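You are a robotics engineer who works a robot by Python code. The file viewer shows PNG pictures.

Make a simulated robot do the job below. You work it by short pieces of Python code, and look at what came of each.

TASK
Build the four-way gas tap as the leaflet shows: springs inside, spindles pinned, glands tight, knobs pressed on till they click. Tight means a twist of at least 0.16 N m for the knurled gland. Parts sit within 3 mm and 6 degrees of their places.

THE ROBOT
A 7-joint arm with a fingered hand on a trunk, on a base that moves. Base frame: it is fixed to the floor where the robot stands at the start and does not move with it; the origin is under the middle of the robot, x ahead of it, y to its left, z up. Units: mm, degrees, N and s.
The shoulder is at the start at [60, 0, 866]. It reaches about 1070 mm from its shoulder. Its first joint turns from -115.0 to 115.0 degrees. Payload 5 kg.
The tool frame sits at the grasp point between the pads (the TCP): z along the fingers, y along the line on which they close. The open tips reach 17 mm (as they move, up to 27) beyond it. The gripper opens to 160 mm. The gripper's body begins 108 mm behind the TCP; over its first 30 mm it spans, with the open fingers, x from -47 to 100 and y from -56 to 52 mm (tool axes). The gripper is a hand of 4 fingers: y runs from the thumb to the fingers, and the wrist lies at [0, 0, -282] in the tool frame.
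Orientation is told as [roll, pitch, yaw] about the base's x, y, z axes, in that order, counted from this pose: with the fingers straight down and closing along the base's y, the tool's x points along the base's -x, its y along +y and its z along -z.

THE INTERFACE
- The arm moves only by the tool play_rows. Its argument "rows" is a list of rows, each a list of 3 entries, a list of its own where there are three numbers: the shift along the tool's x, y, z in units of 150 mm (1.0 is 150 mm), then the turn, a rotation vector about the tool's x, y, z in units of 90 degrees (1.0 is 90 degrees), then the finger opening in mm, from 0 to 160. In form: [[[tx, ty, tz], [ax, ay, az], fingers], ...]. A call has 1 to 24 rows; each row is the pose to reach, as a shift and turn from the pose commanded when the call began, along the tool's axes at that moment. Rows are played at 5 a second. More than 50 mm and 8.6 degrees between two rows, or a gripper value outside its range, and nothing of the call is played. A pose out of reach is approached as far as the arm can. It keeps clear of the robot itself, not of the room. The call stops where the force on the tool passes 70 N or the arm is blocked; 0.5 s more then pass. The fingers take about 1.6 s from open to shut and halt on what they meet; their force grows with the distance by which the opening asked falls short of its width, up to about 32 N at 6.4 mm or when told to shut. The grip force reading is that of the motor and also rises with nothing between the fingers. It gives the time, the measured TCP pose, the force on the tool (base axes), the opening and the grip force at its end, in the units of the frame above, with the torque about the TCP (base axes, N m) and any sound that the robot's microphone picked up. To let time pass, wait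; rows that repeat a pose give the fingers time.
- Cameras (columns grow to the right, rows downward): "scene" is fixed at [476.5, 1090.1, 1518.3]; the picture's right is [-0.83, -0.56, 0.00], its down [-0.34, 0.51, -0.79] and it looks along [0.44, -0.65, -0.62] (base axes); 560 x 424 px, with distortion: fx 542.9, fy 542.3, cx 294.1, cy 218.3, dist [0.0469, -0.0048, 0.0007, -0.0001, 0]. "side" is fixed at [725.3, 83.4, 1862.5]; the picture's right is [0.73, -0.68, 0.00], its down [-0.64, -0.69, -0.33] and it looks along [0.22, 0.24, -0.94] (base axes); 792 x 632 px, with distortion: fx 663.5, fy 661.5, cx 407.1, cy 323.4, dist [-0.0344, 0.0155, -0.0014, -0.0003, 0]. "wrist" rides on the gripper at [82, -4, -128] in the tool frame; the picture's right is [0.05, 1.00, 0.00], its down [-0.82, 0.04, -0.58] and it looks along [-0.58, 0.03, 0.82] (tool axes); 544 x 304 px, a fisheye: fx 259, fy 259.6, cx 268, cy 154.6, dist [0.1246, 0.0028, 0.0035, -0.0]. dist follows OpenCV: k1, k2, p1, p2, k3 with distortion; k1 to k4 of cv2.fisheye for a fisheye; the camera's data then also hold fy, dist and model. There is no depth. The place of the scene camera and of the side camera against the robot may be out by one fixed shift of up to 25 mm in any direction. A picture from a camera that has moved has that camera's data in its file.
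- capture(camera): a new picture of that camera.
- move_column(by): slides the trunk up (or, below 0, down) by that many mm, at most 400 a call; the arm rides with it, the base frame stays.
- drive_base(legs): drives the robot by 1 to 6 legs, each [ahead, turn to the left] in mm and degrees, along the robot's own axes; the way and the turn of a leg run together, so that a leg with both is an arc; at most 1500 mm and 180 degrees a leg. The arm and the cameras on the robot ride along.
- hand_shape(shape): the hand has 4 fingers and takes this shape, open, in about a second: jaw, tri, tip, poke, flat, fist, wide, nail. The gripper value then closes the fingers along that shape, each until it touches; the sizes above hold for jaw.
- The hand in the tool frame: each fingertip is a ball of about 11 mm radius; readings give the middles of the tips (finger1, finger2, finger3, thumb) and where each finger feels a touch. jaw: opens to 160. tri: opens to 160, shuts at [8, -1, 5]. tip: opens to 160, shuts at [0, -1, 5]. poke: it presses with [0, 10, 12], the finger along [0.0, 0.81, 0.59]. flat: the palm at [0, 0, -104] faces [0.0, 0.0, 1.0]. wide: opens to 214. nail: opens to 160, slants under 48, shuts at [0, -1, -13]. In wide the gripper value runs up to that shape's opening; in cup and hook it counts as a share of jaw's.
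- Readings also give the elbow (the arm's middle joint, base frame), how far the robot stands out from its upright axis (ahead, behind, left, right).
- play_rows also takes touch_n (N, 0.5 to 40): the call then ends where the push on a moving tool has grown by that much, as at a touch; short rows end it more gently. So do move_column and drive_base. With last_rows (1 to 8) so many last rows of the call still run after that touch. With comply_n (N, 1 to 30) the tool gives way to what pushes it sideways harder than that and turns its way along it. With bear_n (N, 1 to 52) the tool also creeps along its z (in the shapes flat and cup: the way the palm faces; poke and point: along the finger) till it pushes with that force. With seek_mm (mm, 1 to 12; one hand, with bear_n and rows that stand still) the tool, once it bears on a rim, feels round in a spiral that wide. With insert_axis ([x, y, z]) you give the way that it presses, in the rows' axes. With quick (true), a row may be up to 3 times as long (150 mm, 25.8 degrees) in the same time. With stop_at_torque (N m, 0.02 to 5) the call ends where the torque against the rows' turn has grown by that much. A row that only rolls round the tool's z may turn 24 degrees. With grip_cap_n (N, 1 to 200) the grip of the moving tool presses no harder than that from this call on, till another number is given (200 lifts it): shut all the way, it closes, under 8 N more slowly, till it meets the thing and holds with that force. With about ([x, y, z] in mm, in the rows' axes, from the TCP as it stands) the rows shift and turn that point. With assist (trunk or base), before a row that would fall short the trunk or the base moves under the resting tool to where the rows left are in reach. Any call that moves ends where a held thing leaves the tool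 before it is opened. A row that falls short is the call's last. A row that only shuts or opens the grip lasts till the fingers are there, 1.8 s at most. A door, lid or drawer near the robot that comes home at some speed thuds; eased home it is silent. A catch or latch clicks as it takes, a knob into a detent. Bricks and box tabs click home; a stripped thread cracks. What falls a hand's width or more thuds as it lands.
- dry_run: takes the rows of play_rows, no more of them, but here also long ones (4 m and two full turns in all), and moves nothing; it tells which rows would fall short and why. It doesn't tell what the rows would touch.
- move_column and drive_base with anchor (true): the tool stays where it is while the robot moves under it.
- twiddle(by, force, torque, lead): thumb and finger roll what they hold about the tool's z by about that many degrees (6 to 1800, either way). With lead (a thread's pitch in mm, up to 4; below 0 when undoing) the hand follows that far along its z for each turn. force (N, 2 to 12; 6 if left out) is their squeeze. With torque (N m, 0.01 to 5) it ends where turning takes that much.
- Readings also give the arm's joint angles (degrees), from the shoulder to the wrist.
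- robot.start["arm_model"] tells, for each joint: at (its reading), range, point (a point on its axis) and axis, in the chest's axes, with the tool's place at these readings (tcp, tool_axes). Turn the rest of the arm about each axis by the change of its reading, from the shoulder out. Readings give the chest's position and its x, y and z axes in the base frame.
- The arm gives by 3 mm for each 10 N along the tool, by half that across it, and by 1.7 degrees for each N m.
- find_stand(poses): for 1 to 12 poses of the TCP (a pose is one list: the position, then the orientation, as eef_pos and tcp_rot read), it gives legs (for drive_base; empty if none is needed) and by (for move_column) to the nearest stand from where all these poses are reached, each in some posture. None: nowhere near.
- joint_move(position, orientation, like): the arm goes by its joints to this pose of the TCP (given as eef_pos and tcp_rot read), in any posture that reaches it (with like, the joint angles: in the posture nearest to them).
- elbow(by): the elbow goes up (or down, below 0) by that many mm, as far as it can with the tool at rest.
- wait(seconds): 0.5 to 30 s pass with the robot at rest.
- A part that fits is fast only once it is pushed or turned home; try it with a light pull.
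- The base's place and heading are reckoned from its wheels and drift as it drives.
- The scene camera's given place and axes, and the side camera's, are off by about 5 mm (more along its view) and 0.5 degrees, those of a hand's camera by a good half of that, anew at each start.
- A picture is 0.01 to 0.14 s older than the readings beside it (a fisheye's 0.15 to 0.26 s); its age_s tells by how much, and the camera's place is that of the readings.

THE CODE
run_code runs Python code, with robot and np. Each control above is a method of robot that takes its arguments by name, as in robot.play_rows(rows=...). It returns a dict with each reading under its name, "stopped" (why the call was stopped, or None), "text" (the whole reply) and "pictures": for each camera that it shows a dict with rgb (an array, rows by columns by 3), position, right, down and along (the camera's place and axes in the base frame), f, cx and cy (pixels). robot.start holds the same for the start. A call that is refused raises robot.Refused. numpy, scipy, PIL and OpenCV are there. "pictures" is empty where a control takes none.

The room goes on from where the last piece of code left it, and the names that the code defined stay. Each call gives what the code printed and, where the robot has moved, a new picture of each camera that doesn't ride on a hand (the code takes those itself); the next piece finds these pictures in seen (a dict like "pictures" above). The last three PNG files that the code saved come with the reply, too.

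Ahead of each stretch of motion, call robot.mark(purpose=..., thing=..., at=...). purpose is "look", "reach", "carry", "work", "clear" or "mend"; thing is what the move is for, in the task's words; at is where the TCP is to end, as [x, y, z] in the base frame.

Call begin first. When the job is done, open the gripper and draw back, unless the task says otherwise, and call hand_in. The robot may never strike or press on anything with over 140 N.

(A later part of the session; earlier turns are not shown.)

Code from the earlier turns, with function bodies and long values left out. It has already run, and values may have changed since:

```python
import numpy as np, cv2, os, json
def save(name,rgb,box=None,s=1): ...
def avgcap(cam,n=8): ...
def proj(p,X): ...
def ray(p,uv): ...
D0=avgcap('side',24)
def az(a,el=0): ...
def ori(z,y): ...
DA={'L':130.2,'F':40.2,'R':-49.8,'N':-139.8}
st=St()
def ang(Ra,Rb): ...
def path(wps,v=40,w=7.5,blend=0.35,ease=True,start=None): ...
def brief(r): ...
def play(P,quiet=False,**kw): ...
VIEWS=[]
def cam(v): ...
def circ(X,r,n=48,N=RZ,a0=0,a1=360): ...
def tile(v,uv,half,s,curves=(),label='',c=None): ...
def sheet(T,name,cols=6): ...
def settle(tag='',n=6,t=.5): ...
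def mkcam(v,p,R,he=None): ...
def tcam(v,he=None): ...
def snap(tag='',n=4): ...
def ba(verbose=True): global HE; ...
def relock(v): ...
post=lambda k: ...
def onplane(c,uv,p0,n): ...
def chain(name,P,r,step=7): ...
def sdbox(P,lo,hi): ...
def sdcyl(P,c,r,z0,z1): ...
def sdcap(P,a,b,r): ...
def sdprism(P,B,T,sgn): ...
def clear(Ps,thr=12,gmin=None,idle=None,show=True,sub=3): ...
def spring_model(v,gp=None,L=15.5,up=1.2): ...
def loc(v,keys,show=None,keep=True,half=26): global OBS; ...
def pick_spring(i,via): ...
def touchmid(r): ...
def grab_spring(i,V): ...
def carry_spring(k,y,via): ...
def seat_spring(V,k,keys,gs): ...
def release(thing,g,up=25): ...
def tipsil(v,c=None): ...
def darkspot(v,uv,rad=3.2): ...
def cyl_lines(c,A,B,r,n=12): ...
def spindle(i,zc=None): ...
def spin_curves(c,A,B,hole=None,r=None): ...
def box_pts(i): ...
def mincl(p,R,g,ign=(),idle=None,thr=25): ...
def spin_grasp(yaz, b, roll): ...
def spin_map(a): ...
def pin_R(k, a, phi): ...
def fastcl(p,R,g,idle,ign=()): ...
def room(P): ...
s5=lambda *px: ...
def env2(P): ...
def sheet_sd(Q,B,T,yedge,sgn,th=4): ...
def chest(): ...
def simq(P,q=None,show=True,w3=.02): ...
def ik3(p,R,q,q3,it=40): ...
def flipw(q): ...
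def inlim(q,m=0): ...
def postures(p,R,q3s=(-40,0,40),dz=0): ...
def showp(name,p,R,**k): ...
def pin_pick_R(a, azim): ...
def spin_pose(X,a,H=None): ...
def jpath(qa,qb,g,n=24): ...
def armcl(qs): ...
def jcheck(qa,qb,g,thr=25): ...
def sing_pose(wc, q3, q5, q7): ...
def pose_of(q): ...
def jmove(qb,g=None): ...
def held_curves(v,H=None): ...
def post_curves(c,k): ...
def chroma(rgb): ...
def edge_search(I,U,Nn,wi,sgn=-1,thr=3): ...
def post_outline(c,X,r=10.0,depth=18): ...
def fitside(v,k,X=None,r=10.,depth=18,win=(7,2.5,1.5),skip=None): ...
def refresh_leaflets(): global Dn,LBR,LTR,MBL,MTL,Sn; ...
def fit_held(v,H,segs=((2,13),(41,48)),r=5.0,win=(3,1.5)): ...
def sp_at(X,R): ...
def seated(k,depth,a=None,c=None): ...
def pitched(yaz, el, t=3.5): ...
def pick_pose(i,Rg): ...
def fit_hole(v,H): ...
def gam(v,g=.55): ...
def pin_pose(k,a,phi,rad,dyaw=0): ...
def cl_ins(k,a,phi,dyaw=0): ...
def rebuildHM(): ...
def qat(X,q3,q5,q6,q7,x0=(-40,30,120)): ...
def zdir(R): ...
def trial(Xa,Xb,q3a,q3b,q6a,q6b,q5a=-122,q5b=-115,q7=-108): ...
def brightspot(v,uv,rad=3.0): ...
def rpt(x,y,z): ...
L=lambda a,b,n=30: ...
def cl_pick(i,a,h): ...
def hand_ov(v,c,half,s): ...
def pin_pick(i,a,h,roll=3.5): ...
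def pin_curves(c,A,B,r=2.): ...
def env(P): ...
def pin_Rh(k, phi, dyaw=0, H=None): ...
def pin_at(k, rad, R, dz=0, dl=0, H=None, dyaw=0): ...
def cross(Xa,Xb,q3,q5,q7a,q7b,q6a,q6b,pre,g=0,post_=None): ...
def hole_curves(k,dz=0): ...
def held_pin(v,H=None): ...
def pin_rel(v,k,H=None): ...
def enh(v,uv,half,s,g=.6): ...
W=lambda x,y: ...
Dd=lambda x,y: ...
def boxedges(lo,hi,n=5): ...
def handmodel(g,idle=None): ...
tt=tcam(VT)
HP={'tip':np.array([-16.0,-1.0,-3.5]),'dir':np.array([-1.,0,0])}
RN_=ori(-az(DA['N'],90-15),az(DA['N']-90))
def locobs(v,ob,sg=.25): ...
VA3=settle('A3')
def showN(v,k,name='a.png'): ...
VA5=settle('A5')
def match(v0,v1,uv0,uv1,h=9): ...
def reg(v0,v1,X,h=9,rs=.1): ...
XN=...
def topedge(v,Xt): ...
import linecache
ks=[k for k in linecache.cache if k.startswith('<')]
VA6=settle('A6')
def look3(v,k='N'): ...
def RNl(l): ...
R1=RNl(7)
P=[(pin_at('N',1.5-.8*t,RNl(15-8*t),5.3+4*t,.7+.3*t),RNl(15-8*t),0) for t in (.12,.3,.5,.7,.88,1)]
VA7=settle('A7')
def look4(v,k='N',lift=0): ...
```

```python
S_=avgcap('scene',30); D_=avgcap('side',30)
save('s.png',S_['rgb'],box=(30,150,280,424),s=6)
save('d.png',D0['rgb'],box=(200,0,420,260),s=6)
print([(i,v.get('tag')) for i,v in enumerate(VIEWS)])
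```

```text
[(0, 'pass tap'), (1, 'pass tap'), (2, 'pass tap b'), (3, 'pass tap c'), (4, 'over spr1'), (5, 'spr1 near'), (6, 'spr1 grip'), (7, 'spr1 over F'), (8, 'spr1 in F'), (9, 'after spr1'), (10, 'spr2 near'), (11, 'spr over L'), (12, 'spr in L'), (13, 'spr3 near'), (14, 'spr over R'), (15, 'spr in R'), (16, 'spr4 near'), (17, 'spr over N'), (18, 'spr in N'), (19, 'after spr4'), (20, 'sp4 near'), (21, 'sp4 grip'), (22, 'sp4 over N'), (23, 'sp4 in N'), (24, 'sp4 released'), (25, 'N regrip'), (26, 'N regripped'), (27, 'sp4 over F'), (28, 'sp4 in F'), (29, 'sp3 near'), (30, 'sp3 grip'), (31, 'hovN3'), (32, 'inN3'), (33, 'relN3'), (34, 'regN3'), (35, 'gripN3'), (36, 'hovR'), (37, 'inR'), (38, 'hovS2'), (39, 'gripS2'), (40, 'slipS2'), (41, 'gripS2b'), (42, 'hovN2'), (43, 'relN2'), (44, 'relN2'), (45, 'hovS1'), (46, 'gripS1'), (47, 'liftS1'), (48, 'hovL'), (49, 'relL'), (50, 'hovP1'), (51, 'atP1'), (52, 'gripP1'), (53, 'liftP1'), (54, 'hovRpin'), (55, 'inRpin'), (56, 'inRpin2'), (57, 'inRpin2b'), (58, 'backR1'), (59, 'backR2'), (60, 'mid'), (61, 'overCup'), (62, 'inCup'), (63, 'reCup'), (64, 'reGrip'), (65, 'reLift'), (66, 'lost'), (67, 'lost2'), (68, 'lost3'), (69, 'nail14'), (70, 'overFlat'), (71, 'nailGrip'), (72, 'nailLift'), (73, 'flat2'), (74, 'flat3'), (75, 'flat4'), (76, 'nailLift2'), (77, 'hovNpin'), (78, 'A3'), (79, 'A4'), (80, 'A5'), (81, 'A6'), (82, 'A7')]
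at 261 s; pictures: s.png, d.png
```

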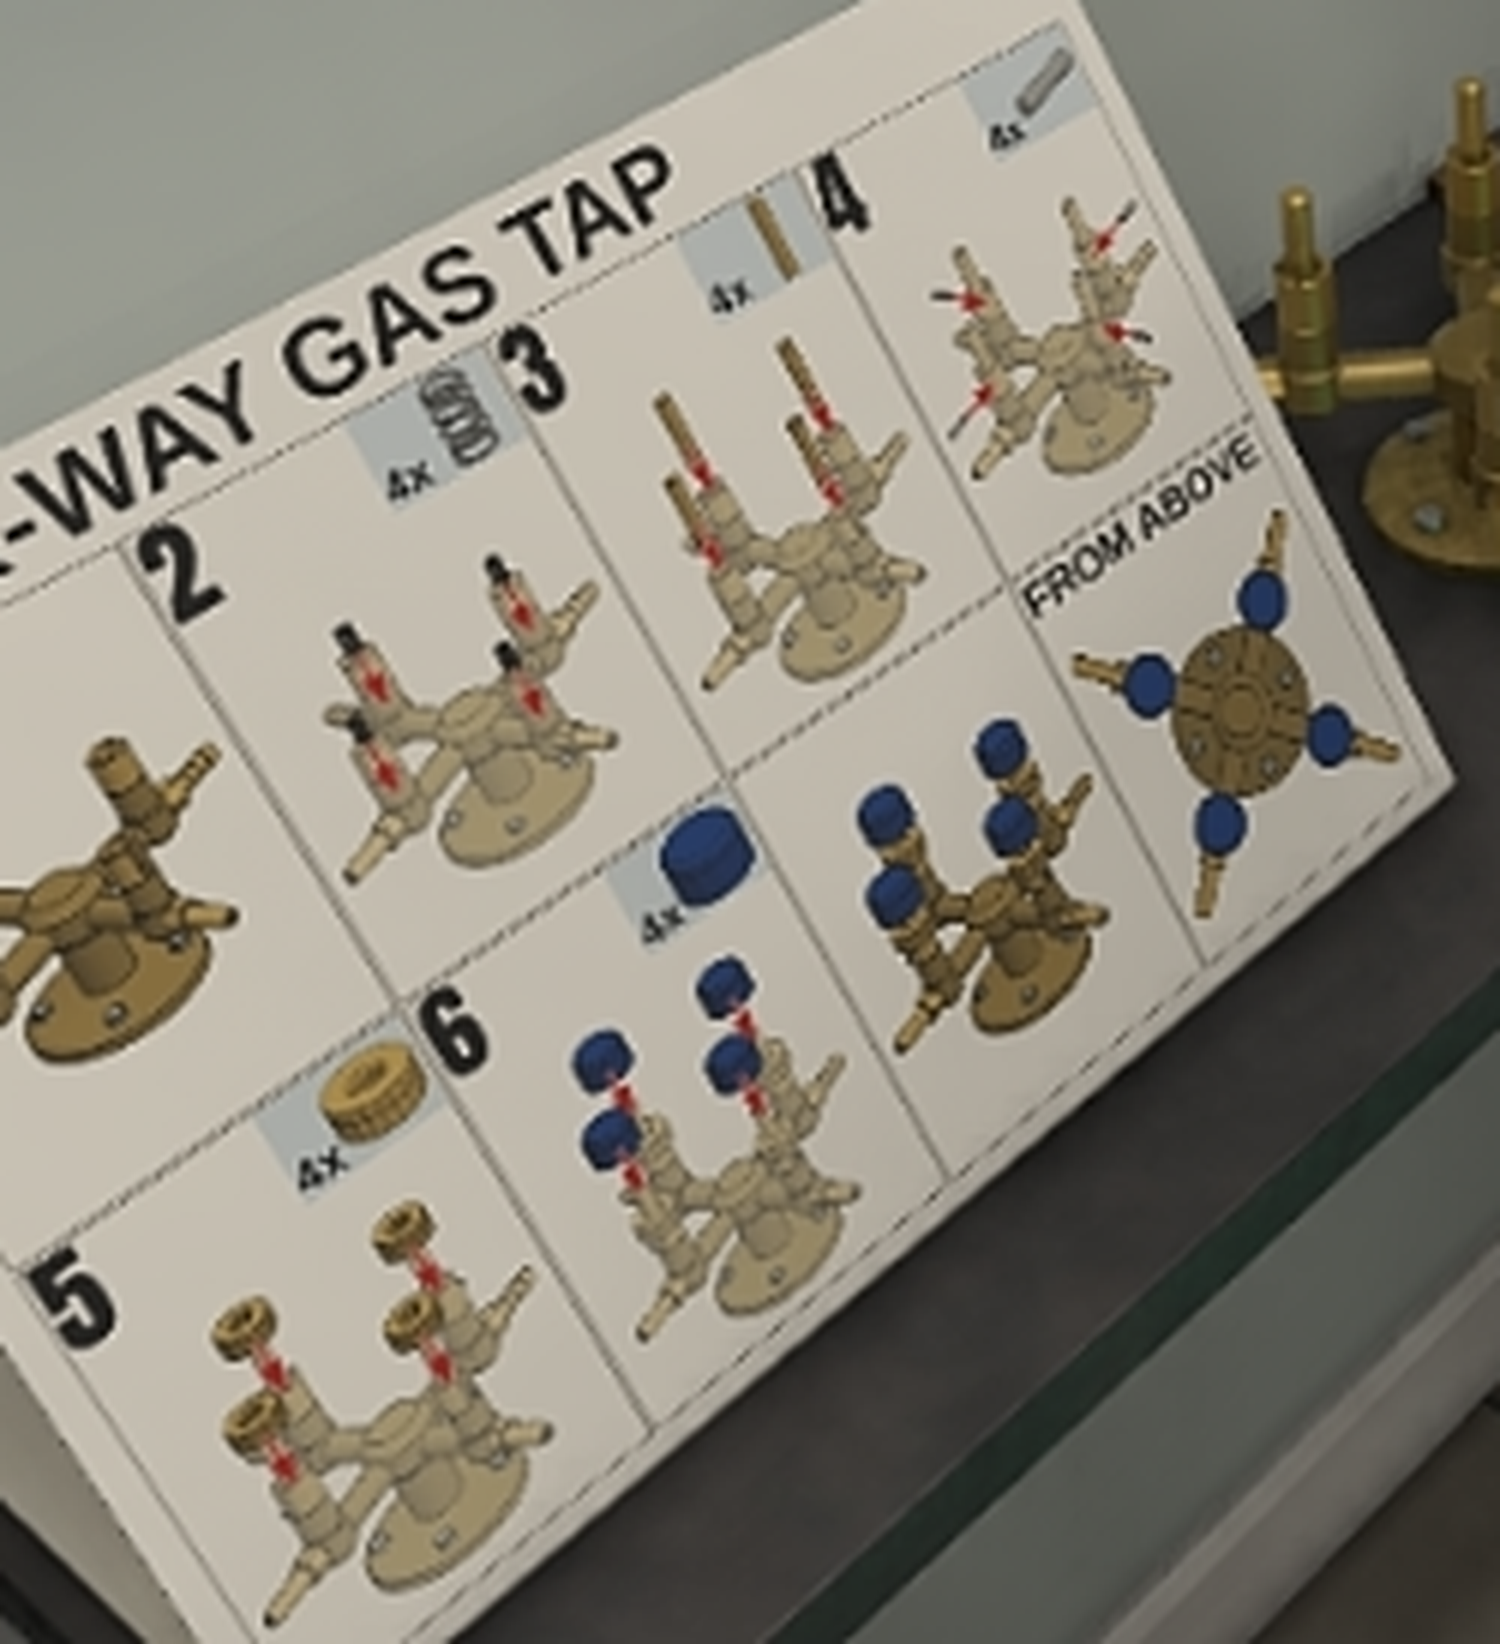

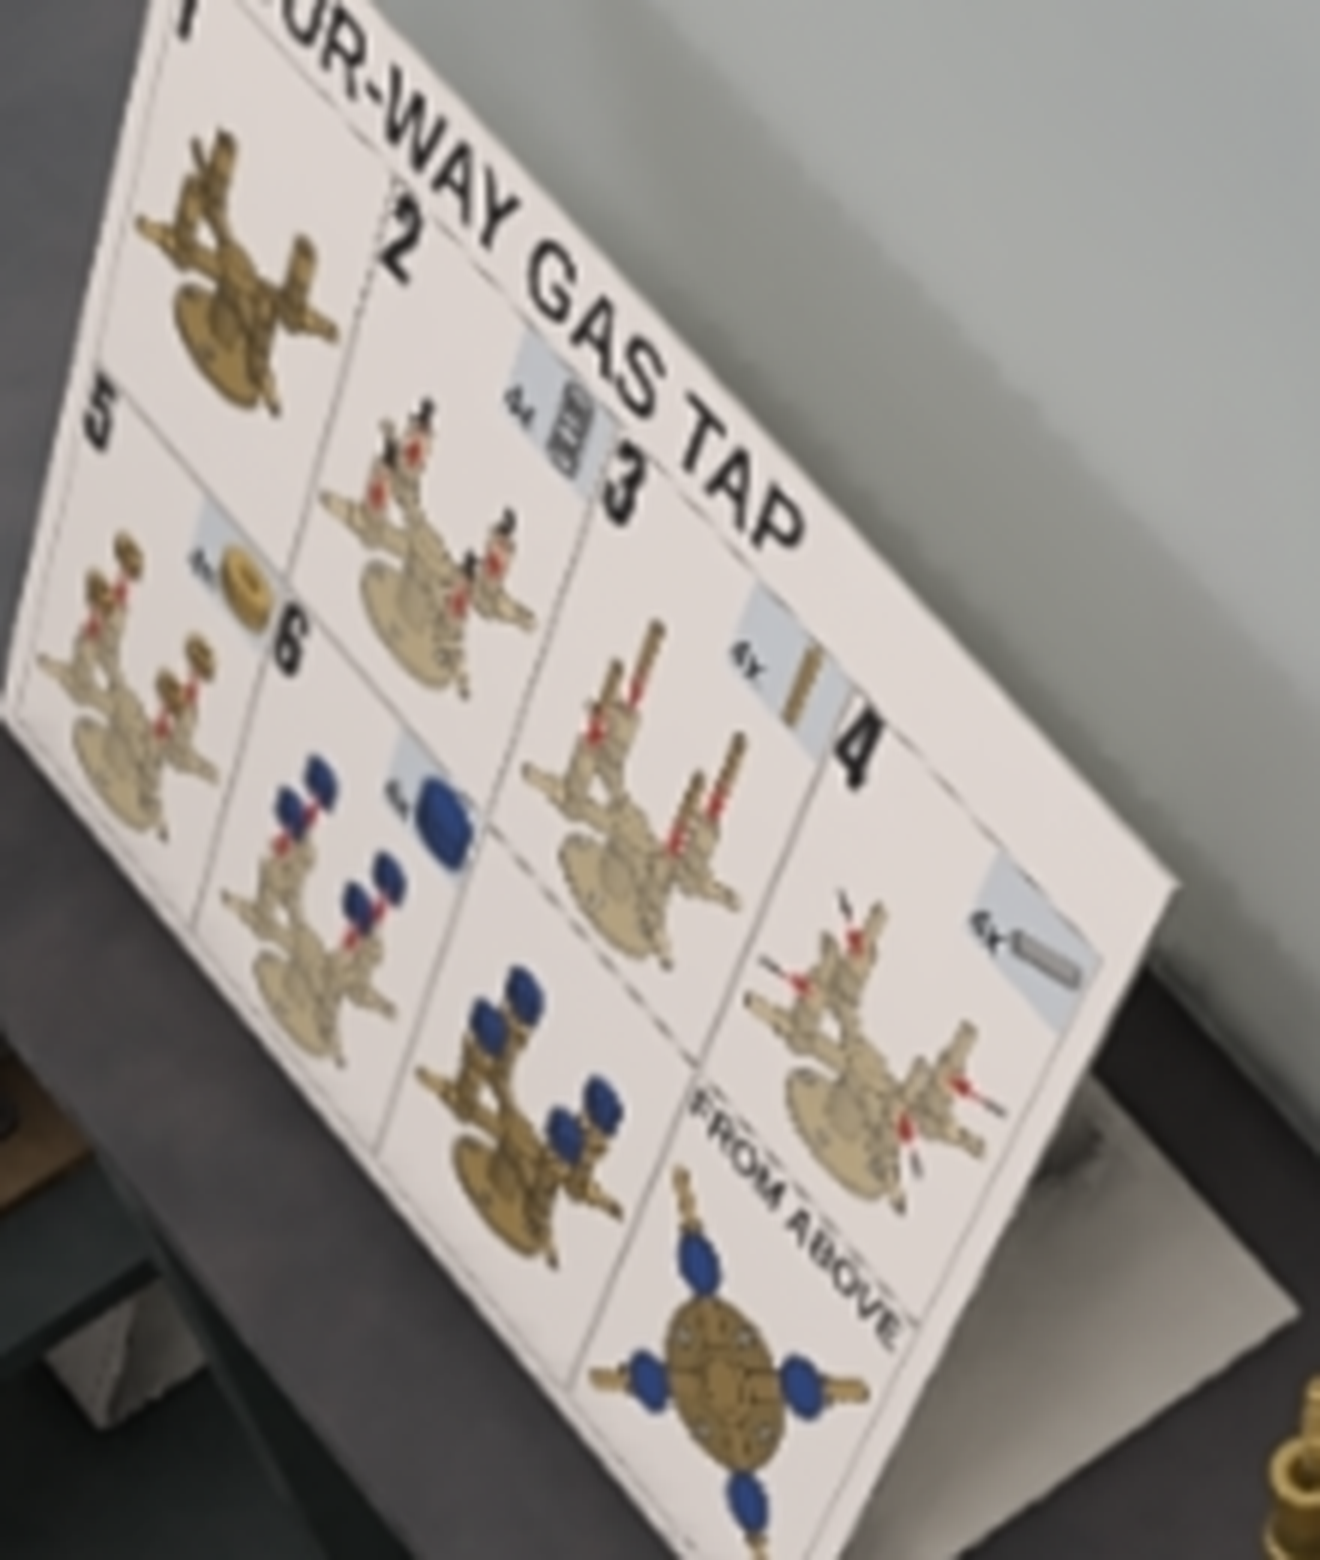

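```python
R2=RNl(0.5)
P=[(pin_at('N',.7-1.0*t,RNl(7-6.5*t),9.3+3.0*t,1.0+.4*t),RNl(7-6.5*t),0) for t in (.15,.4,.65,.85,1)]
P+=[(pin_at('N',rad,R2,12.3,1.4),R2,0) for rad in (-.9,-1.5,-2.1,-2.7)]
r=play(P,touch_n=6)
VA8=settle('A8'); brief(st.r)
reg(VA7,VA8,XN); print(pin_rel(VA8,'N'))
sheet(look4(VA7,lift=8.3)+look4(VA8,lift=11),'a.png',3)
```

```text
[resync] [-3.16 -1.4  -1.33]
clock: 264.0 | eef_pos: [944.9, 294.5, 878.3] | tcp_rot: [0.0, -0.6, 40.4] | force: [-3.4, -3.0, -0.6] | moment: [0.04, -0.01, -0.02] | grip_width: 0.3 | finger_force: 5.1 | fingertips: [[29.4, 99.2, 2.6], [0.1, 7.5, -12.7], [-30.2, 101.4, 2.6], [0.1, -11.7, -14.3]] | touch: [-, [-1.5, 0.1, -4.8], -, [-2.1, -4.0, -4.8]] | joint angles: [-29.2, 37.8, -46.1, 116.9, -125.3, -49.6, 15.0] | joints allow a turn about the tool's z of: [160.0, -210.0] | stopped in row 9: the force on the tool changed by as much as was asked; the commanded pose now lies on the row's line, as far along as the tool got
clock: 264.5 | eef_pos: [945.1, 294.2, 878.5] | tcp_rot: [0.1, -0.6, 40.4] | force: [-3.6, -0.6, -1.3] | mean force: [-3.52, -2.32, -1.32] | moment: [0.04, 0.03, 0.01] | grip_width: 0.3 | finger_force: 4.7 | fingertips: [[29.4, 99.2, 2.6], [0.1, 7.5, -12.7], [-30.2, 101.4, 2.6], [0.1, -11.7, -14.3]] | touch: [-, [-2.5, -0.3, -5.1], -, [-2.9, -1.8, -4.2]] | joint angles: [-29.1, 37.9, -46.1, 116.8, -125.4, -49.7, 15.0]
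A8 8 dv [-1.75 -0.22  0.73  0.09 -0.04 -0.15] rms 0.4036086575663528
[ 1.48 -0.5  12.23]
at 264 s; pictures: scene, side, a.png
```

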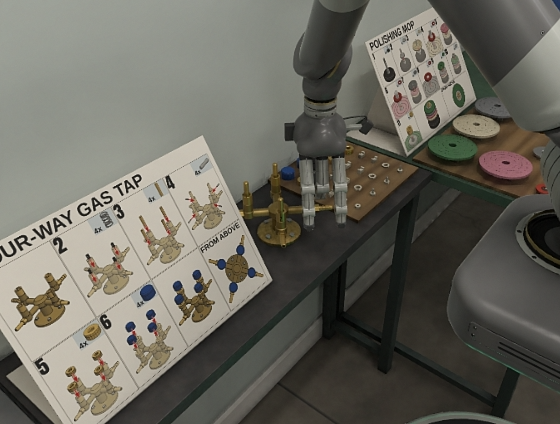

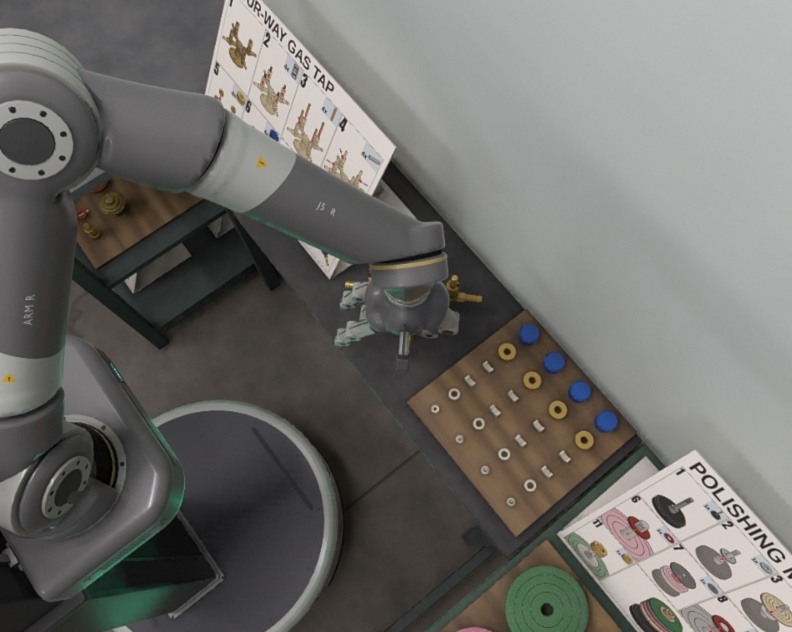

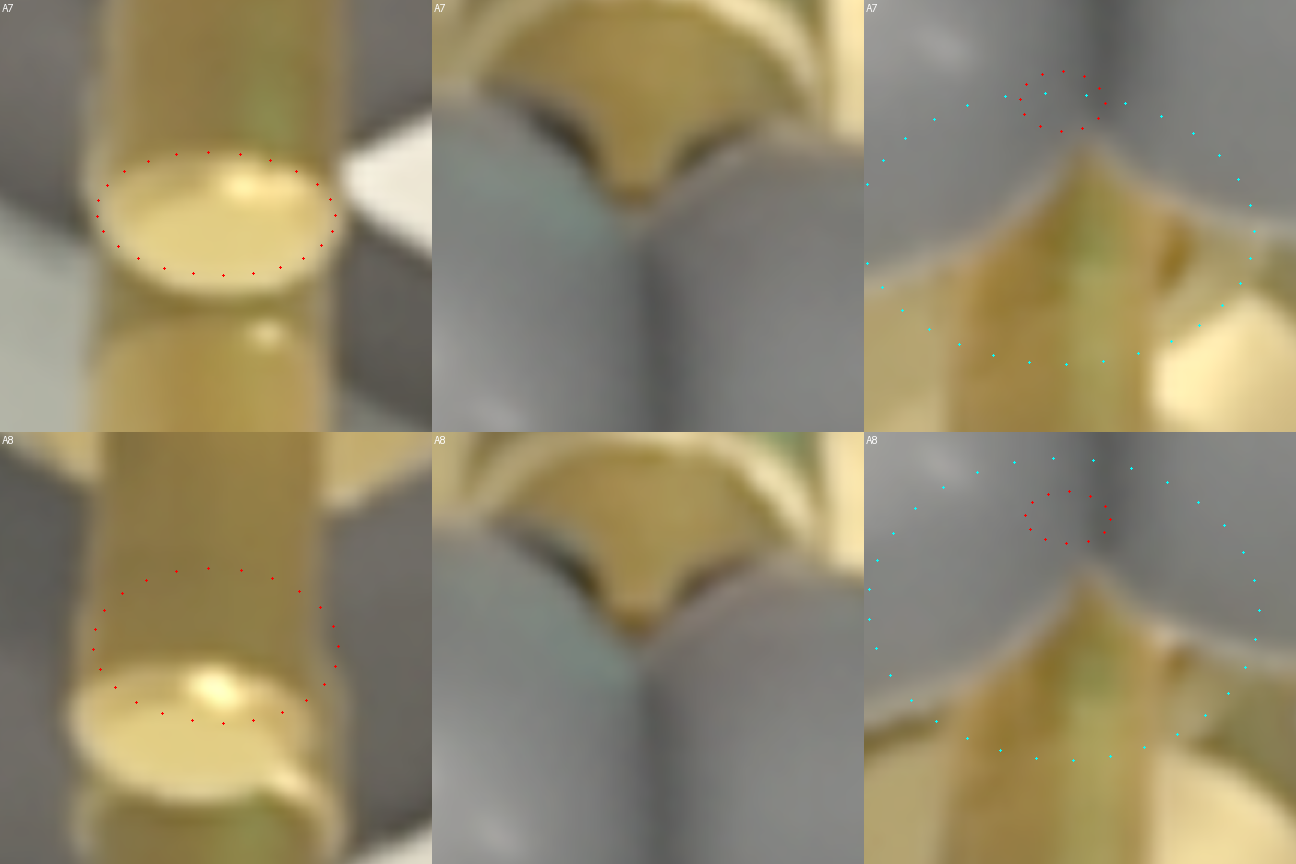

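```python
T=[]
for i in (69,70,73,75,76):
    v=VIEWS[i]; T.append(tile(gam(v,.6),np.array([261,150.]),36,8,[],v['tag']))
T.append(tile(gam(VA8,.6),np.array([261,150.]),36,8,[],'A8'))
sheet(T,'a.png',3)
for i in (69,70,73,75,76): print(VIEWS[i]['r']['fingertips'],VIEWS[i]['r']['grip_width'])
```

```text
[[29.7, 125.1, -15.0], [0.1, 17.8, -12.3], [-30.1, 121.0, -10.6], [1.0, -20.3, -13.8]] 13.9
[[30.0, 123.9, -15.1], [0.1, 17.8, -12.3], [-30.9, 124.8, -15.0], [1.0, -20.3, -13.8]] 14.0
[[30.1, 123.4, -15.5], [-0.1, 15.9, -12.9], [-30.2, 125.1, -15.5], [0.4, -18.7, -13.5]] 12.4
[[30.1, 123.4, -15.5], [-0.1, 15.9, -12.9], [-30.2, 125.1, -15.5], [0.4, -18.7, -13.5]] 12.4
[[29.4, 99.2, 2.6], [0.1, 7.5, -12.7], [-30.2, 101.4, 2.6], [0.1, -11.7, -14.3]] 0.3
at 264 s; pictures: a.png
```

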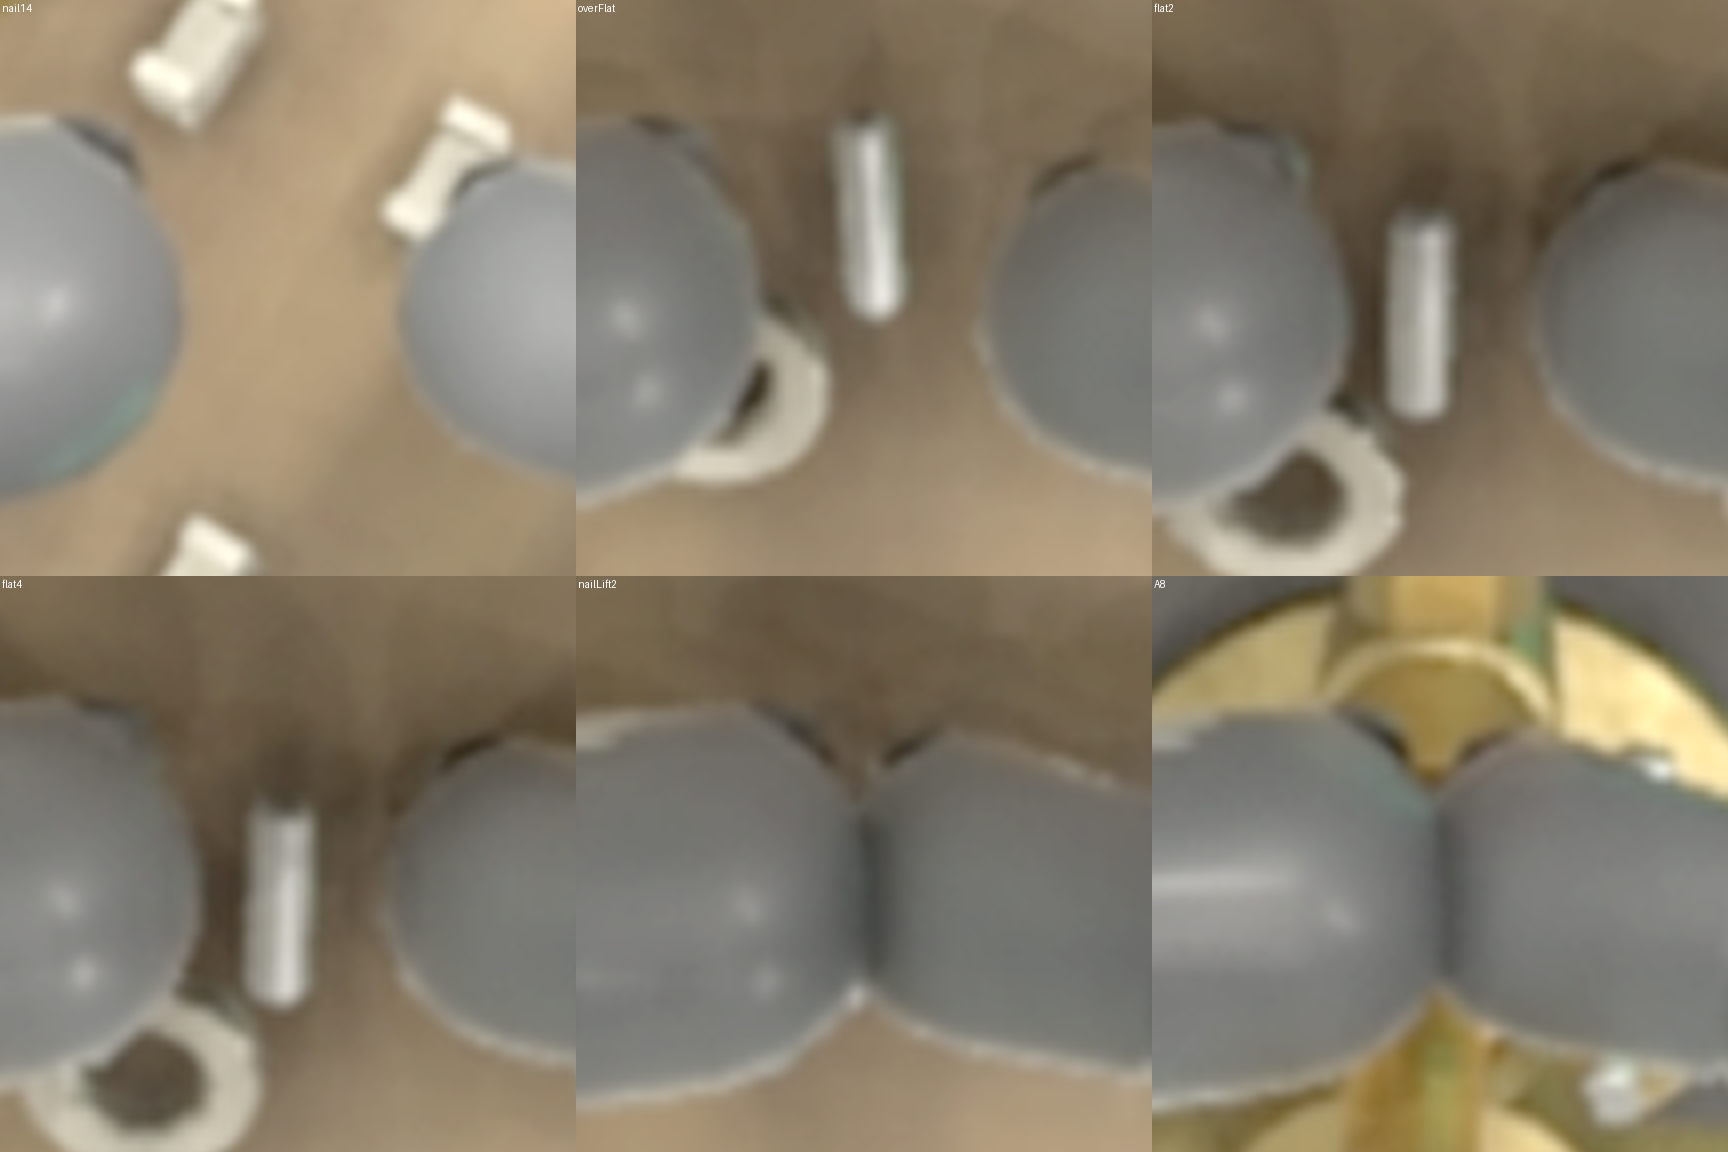

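```python
def tray(uv,z):
    v=ray(tt,np.array(uv,float))[0]; return np.round(tt['position']+v*(z-tt['position'][2])/v[2],1)
for nm,(X,Y) in {'flat2 thumb corner':(1298-1152,135),'nail14 corner':(125,135),'flat2 finger':(1590-1152,178),'A8 thumb':(1398-1152,738-576),'A8 finger':(1466-1152,752-576)}.items():
    uv=(225+X/8,114+Y/8); print(nm,[tray(uv,z).tolist() for z in (-4,-2,0)])
T=[]
for i in (69,70,73,75):
    v=VIEWS[i]; T.append(tile(gam(v,.5),np.array([243,134.]),12,18,[],v['tag']))
for i in (69,70,73,75):
    v=VIEWS[i]; T.append(tile(gam(v,.5),np.array([281,138.]),12,18,[],v['tag']))
sheet(T,'a.png',4)
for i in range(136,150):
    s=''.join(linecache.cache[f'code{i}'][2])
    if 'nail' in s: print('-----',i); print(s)
```

```text
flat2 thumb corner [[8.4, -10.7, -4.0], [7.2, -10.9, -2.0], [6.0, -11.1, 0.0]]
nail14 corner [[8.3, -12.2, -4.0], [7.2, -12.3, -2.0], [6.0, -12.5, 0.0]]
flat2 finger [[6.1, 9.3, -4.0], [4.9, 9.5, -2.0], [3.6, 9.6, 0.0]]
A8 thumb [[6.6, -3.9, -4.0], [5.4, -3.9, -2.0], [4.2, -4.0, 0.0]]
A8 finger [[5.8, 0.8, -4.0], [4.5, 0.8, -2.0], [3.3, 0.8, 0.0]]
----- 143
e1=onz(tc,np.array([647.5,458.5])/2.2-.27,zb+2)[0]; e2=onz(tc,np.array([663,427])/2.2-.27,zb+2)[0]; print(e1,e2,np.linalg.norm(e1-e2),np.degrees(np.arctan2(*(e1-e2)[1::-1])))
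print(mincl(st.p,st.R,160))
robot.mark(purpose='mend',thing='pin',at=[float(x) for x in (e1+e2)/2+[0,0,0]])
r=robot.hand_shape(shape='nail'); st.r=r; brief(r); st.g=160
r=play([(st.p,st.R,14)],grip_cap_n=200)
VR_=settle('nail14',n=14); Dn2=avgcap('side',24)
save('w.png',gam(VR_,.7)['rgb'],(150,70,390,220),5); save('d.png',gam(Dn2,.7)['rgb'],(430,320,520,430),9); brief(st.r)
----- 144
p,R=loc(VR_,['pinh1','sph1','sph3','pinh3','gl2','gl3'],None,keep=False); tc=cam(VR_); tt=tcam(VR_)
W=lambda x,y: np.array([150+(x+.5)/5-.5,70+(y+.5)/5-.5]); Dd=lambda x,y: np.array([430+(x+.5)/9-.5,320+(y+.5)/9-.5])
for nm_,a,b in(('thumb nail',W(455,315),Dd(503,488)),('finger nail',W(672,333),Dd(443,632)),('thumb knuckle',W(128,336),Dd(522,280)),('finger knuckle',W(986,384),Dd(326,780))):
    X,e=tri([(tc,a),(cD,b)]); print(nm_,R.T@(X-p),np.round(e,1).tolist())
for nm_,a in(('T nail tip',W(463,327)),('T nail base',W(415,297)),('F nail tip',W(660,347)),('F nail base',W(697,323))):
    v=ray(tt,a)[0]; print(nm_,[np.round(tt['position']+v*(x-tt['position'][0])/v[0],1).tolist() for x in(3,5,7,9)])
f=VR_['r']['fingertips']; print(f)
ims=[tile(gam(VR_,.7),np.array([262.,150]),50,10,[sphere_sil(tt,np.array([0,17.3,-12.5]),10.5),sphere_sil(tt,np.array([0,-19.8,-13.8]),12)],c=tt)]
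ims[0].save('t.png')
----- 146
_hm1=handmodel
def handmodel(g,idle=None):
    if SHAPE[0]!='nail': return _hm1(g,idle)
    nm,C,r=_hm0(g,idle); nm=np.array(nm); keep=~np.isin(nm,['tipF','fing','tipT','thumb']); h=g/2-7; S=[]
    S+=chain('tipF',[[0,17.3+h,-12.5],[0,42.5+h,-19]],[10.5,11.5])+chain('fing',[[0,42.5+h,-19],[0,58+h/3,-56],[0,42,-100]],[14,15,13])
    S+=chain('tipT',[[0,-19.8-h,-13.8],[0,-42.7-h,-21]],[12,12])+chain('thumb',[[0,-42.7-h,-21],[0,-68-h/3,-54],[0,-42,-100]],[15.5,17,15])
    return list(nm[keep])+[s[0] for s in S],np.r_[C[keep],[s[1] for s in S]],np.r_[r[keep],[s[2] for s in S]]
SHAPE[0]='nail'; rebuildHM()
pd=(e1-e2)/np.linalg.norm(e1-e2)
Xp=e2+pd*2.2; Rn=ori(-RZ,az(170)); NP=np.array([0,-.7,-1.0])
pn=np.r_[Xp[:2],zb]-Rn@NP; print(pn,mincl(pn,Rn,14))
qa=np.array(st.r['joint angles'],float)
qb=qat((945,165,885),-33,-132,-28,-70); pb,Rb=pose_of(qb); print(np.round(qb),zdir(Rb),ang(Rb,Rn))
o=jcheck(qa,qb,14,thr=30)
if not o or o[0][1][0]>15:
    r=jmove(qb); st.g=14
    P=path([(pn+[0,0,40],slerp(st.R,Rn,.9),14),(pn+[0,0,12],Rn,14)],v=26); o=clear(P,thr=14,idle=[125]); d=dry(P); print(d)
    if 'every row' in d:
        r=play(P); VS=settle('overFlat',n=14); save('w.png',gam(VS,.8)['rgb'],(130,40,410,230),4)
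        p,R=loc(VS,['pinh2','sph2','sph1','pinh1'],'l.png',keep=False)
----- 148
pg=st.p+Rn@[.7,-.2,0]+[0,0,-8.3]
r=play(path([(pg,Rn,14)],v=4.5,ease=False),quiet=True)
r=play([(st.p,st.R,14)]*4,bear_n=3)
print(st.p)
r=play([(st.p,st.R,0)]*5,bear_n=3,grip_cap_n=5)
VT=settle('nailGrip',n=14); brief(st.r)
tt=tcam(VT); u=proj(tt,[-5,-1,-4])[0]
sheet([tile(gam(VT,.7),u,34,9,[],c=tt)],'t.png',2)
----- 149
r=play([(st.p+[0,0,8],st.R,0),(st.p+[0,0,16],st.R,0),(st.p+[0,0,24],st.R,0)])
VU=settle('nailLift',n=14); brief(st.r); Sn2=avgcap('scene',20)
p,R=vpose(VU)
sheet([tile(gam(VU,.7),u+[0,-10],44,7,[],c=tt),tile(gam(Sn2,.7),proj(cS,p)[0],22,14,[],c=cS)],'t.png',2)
at 264 s; pictures: a.png
```

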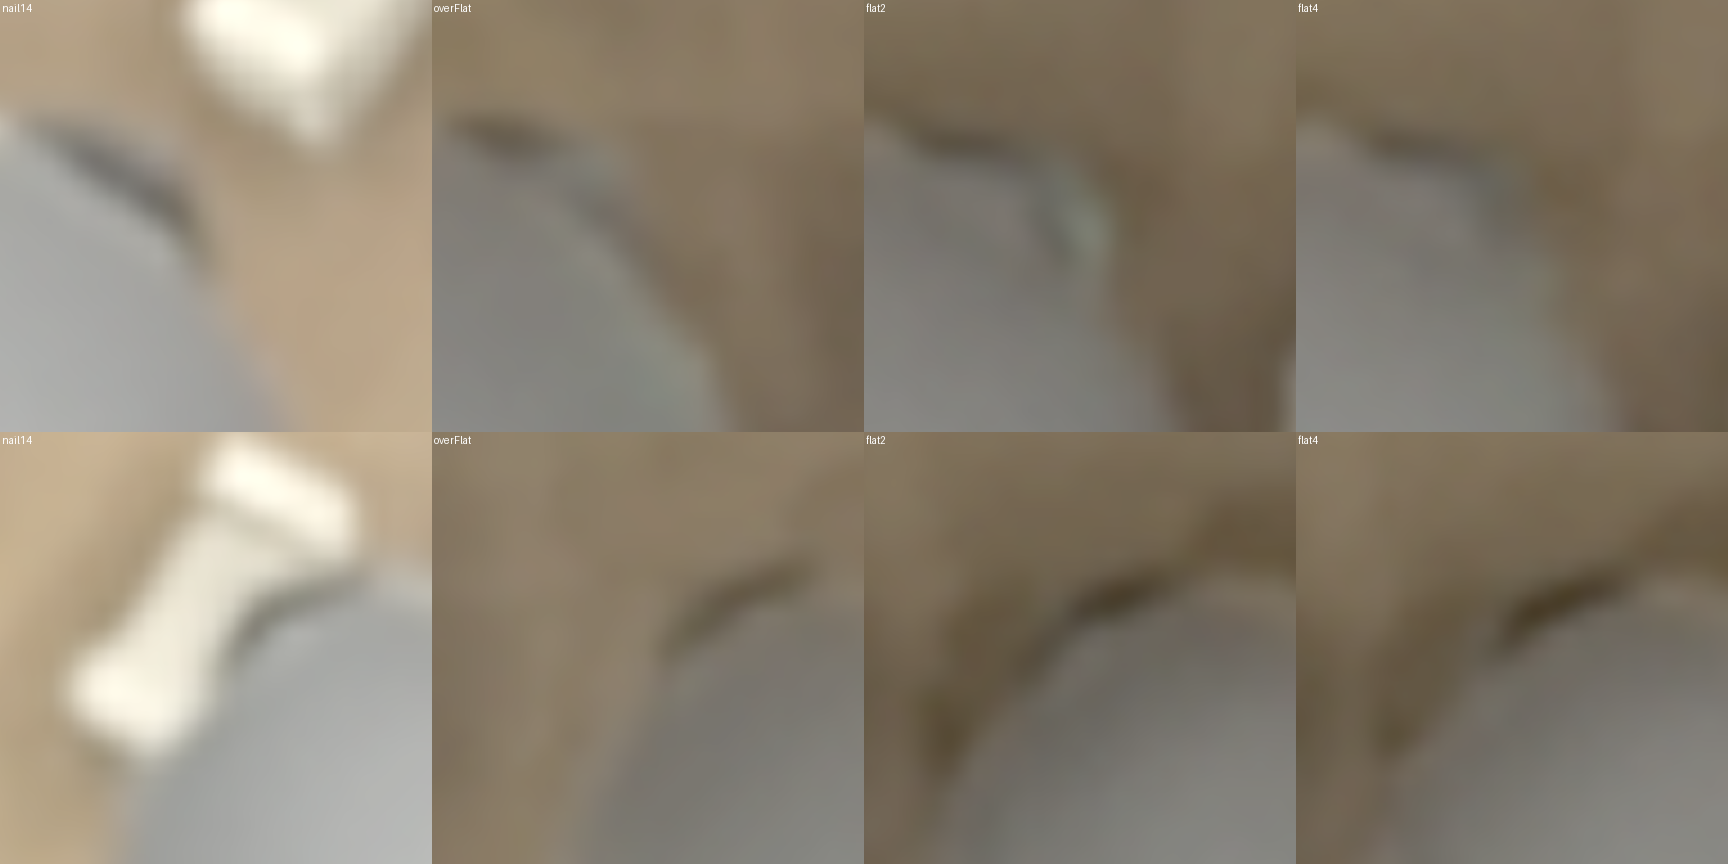

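```python
st.p=pin_at('N',0.8,R2,12.3,1.4); st.R=R2
P=[(pin_at('N',.8,R2,11.5,1.4),R2,0),(pin_at('N',.6,R2,10.6,1.4),R2,0)]
P+=[(pin_at('N',rad,R2,10.2,1.4),R2,0) for rad in np.arange(0.1,-5.5,-.5)]
r=play(P,touch_n=15,grip_cap_n=12)
VA9=settle('A9'); brief(st.r)
reg(VA8,VA9,XN); print(pin_rel(VA9,'N'))
sheet(look4(VA8,lift=11)+look4(VA9,lift=9.5),'a.png',3)
```

```text
[resync] [-4.92 -2.94 -0.43]
clock: 267.4 | eef_pos: [945.2, 294.7, 877.1] | tcp_rot: [0.1, -0.5, 40.3] | force: [-12.0, -8.7, 1.0] | moment: [-0.01, -0.05, -0.04] | grip_width: 0.3 | finger_force: 12.3 | fingertips: [[29.5, 97.1, 4.0], [0.1, 7.5, -12.7], [-29.9, 94.8, 3.8], [-0.2, -10.9, -14.3]] | touch: [-, [-0.8, 0.2, -3.7], -, [-3.4, -3.3, -2.6]] | joint angles: [-29.1, 38.2, -46.0, 116.6, -125.3, -49.8, 15.3] | joints allow a turn about the tool's z of: [160.0, -210.0]
clock: 267.9 | eef_pos: [945.2, 294.7, 877.1] | tcp_rot: [0.1, -0.5, 40.3] | force: [-13.2, -8.3, 0.7] | mean force: [-12.28, -8.34, 1.8] | moment: [0.03, -0.05, -0.03] | grip_width: 0.3 | finger_force: 12.8 | fingertips: [[29.5, 97.1, 4.0], [0.1, 7.5, -12.7], [-29.9, 94.8, 3.8], [-0.2, -10.9, -14.3]] | touch: [-, [-1.5, -0.1, -4.4], -, [-3.8, -2.7, -3.9]] | joint angles: [-29.1, 38.2, -46.0, 116.6, -125.3, -49.8, 15.3]
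A9 11 dv [-1.   -0.59  0.78  0.14  0.02 -0.13] rms 0.10692492438522222
[ 1.44 -0.07 11.5 ]
at 268 s; pictures: scene, side, a.png
```

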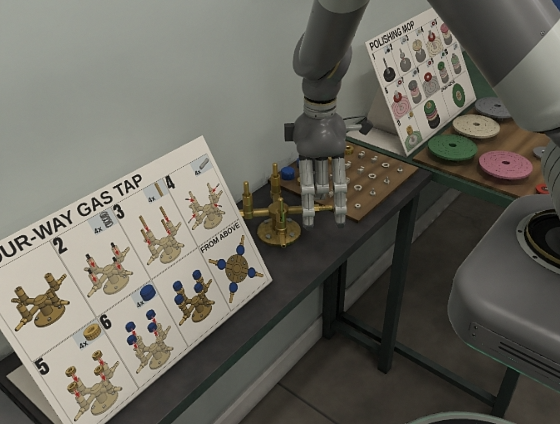

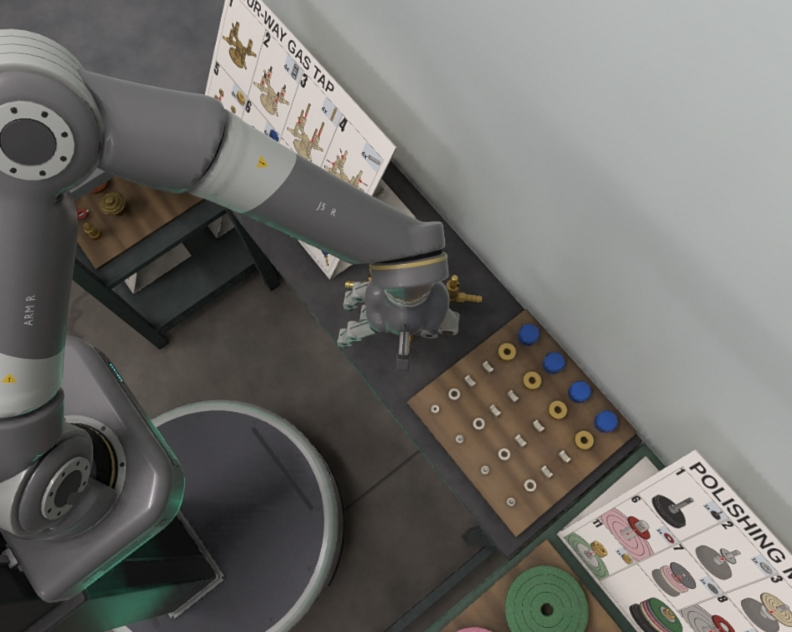

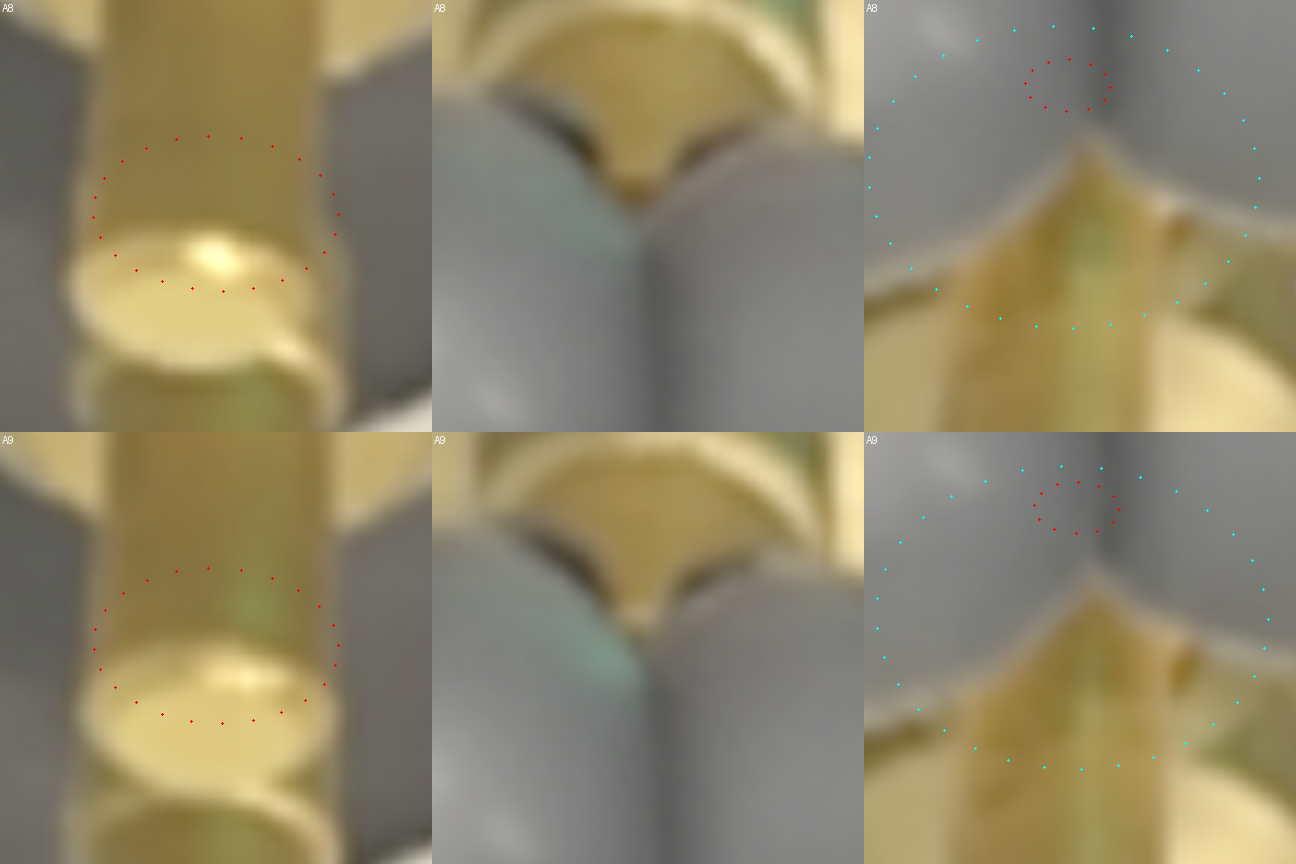

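```python
st.p=pin_at('N',-5.4,R2,10.2,1.4); st.R=R2
R3=RNl(7)
W=[(pin_at('N',.9,R2,11.2,.6),R2,0),(pin_at('N',1.2,RNl(6),6.5,.5),RNl(6),0),(pin_at('N',1.2,R3,0.4,.5),R3,0)]
r=play(path(W,v=3,w=2.5,blend=.2))
VA10=settle('A10'); brief(st.r)
reg(VA7,VA10,XN); print(pin_rel(VA10,'N'))
sheet(look4(VA3,lift=0)+look4(VA10,lift=0),'a.png',3)
```

```text
err [ 0.71  1.5  -0.25] 0.24
clock: 269.9 | eef_pos: [945.6, 295.9, 865.7] | tcp_rot: [0.0, -6.9, 40.4] | force: [-0.9, 0.1, 0.0] | moment: [0.01, 0.0, -0.01] | grip_width: 0.3 | finger_force: 12.5 | fingertips: [[29.6, 94.2, 4.7], [0.1, 7.5, -12.7], [-30.4, 94.5, 5.2], [0.0, -12.6, -14.3]] | touch: [-, [-1.9, 0.0, -3.9], -, [-0.4, -3.6, -5.4]] | joint angles: [-22.8, 35.8, -41.2, 120.2, -118.4, -44.7, 3.3] | joints allow a turn about the tool's z of: [170.0, -200.0]
clock: 270.4 | eef_pos: [945.6, 295.8, 865.6] | tcp_rot: [0.0, -6.9, 40.4] | force: [-0.6, -0.9, 1.0] | mean force: [-0.66, -1.01, 0.64] | moment: [0.02, 0.0, -0.01] | grip_width: 0.3 | finger_force: 11.6 | fingertips: [[29.6, 94.2, 4.7], [0.1, 7.5, -12.7], [-30.4, 94.5, 5.2], [0.0, -12.6, -14.3]] | touch: [-, [-0.8, 0.3, -3.0], -, [-0.8, -3.2, -5.6]] | joint angles: [-22.8, 35.9, -41.2, 120.2, -118.4, -44.7, 3.4]
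A10 9 dv [-1.31 -0.72  0.43  0.06 -0.08 -0.16] rms 0.1789750456447206
[ 1.98 -0.41  0.95]
at 270 s; pictures: scene, side, a.png
```

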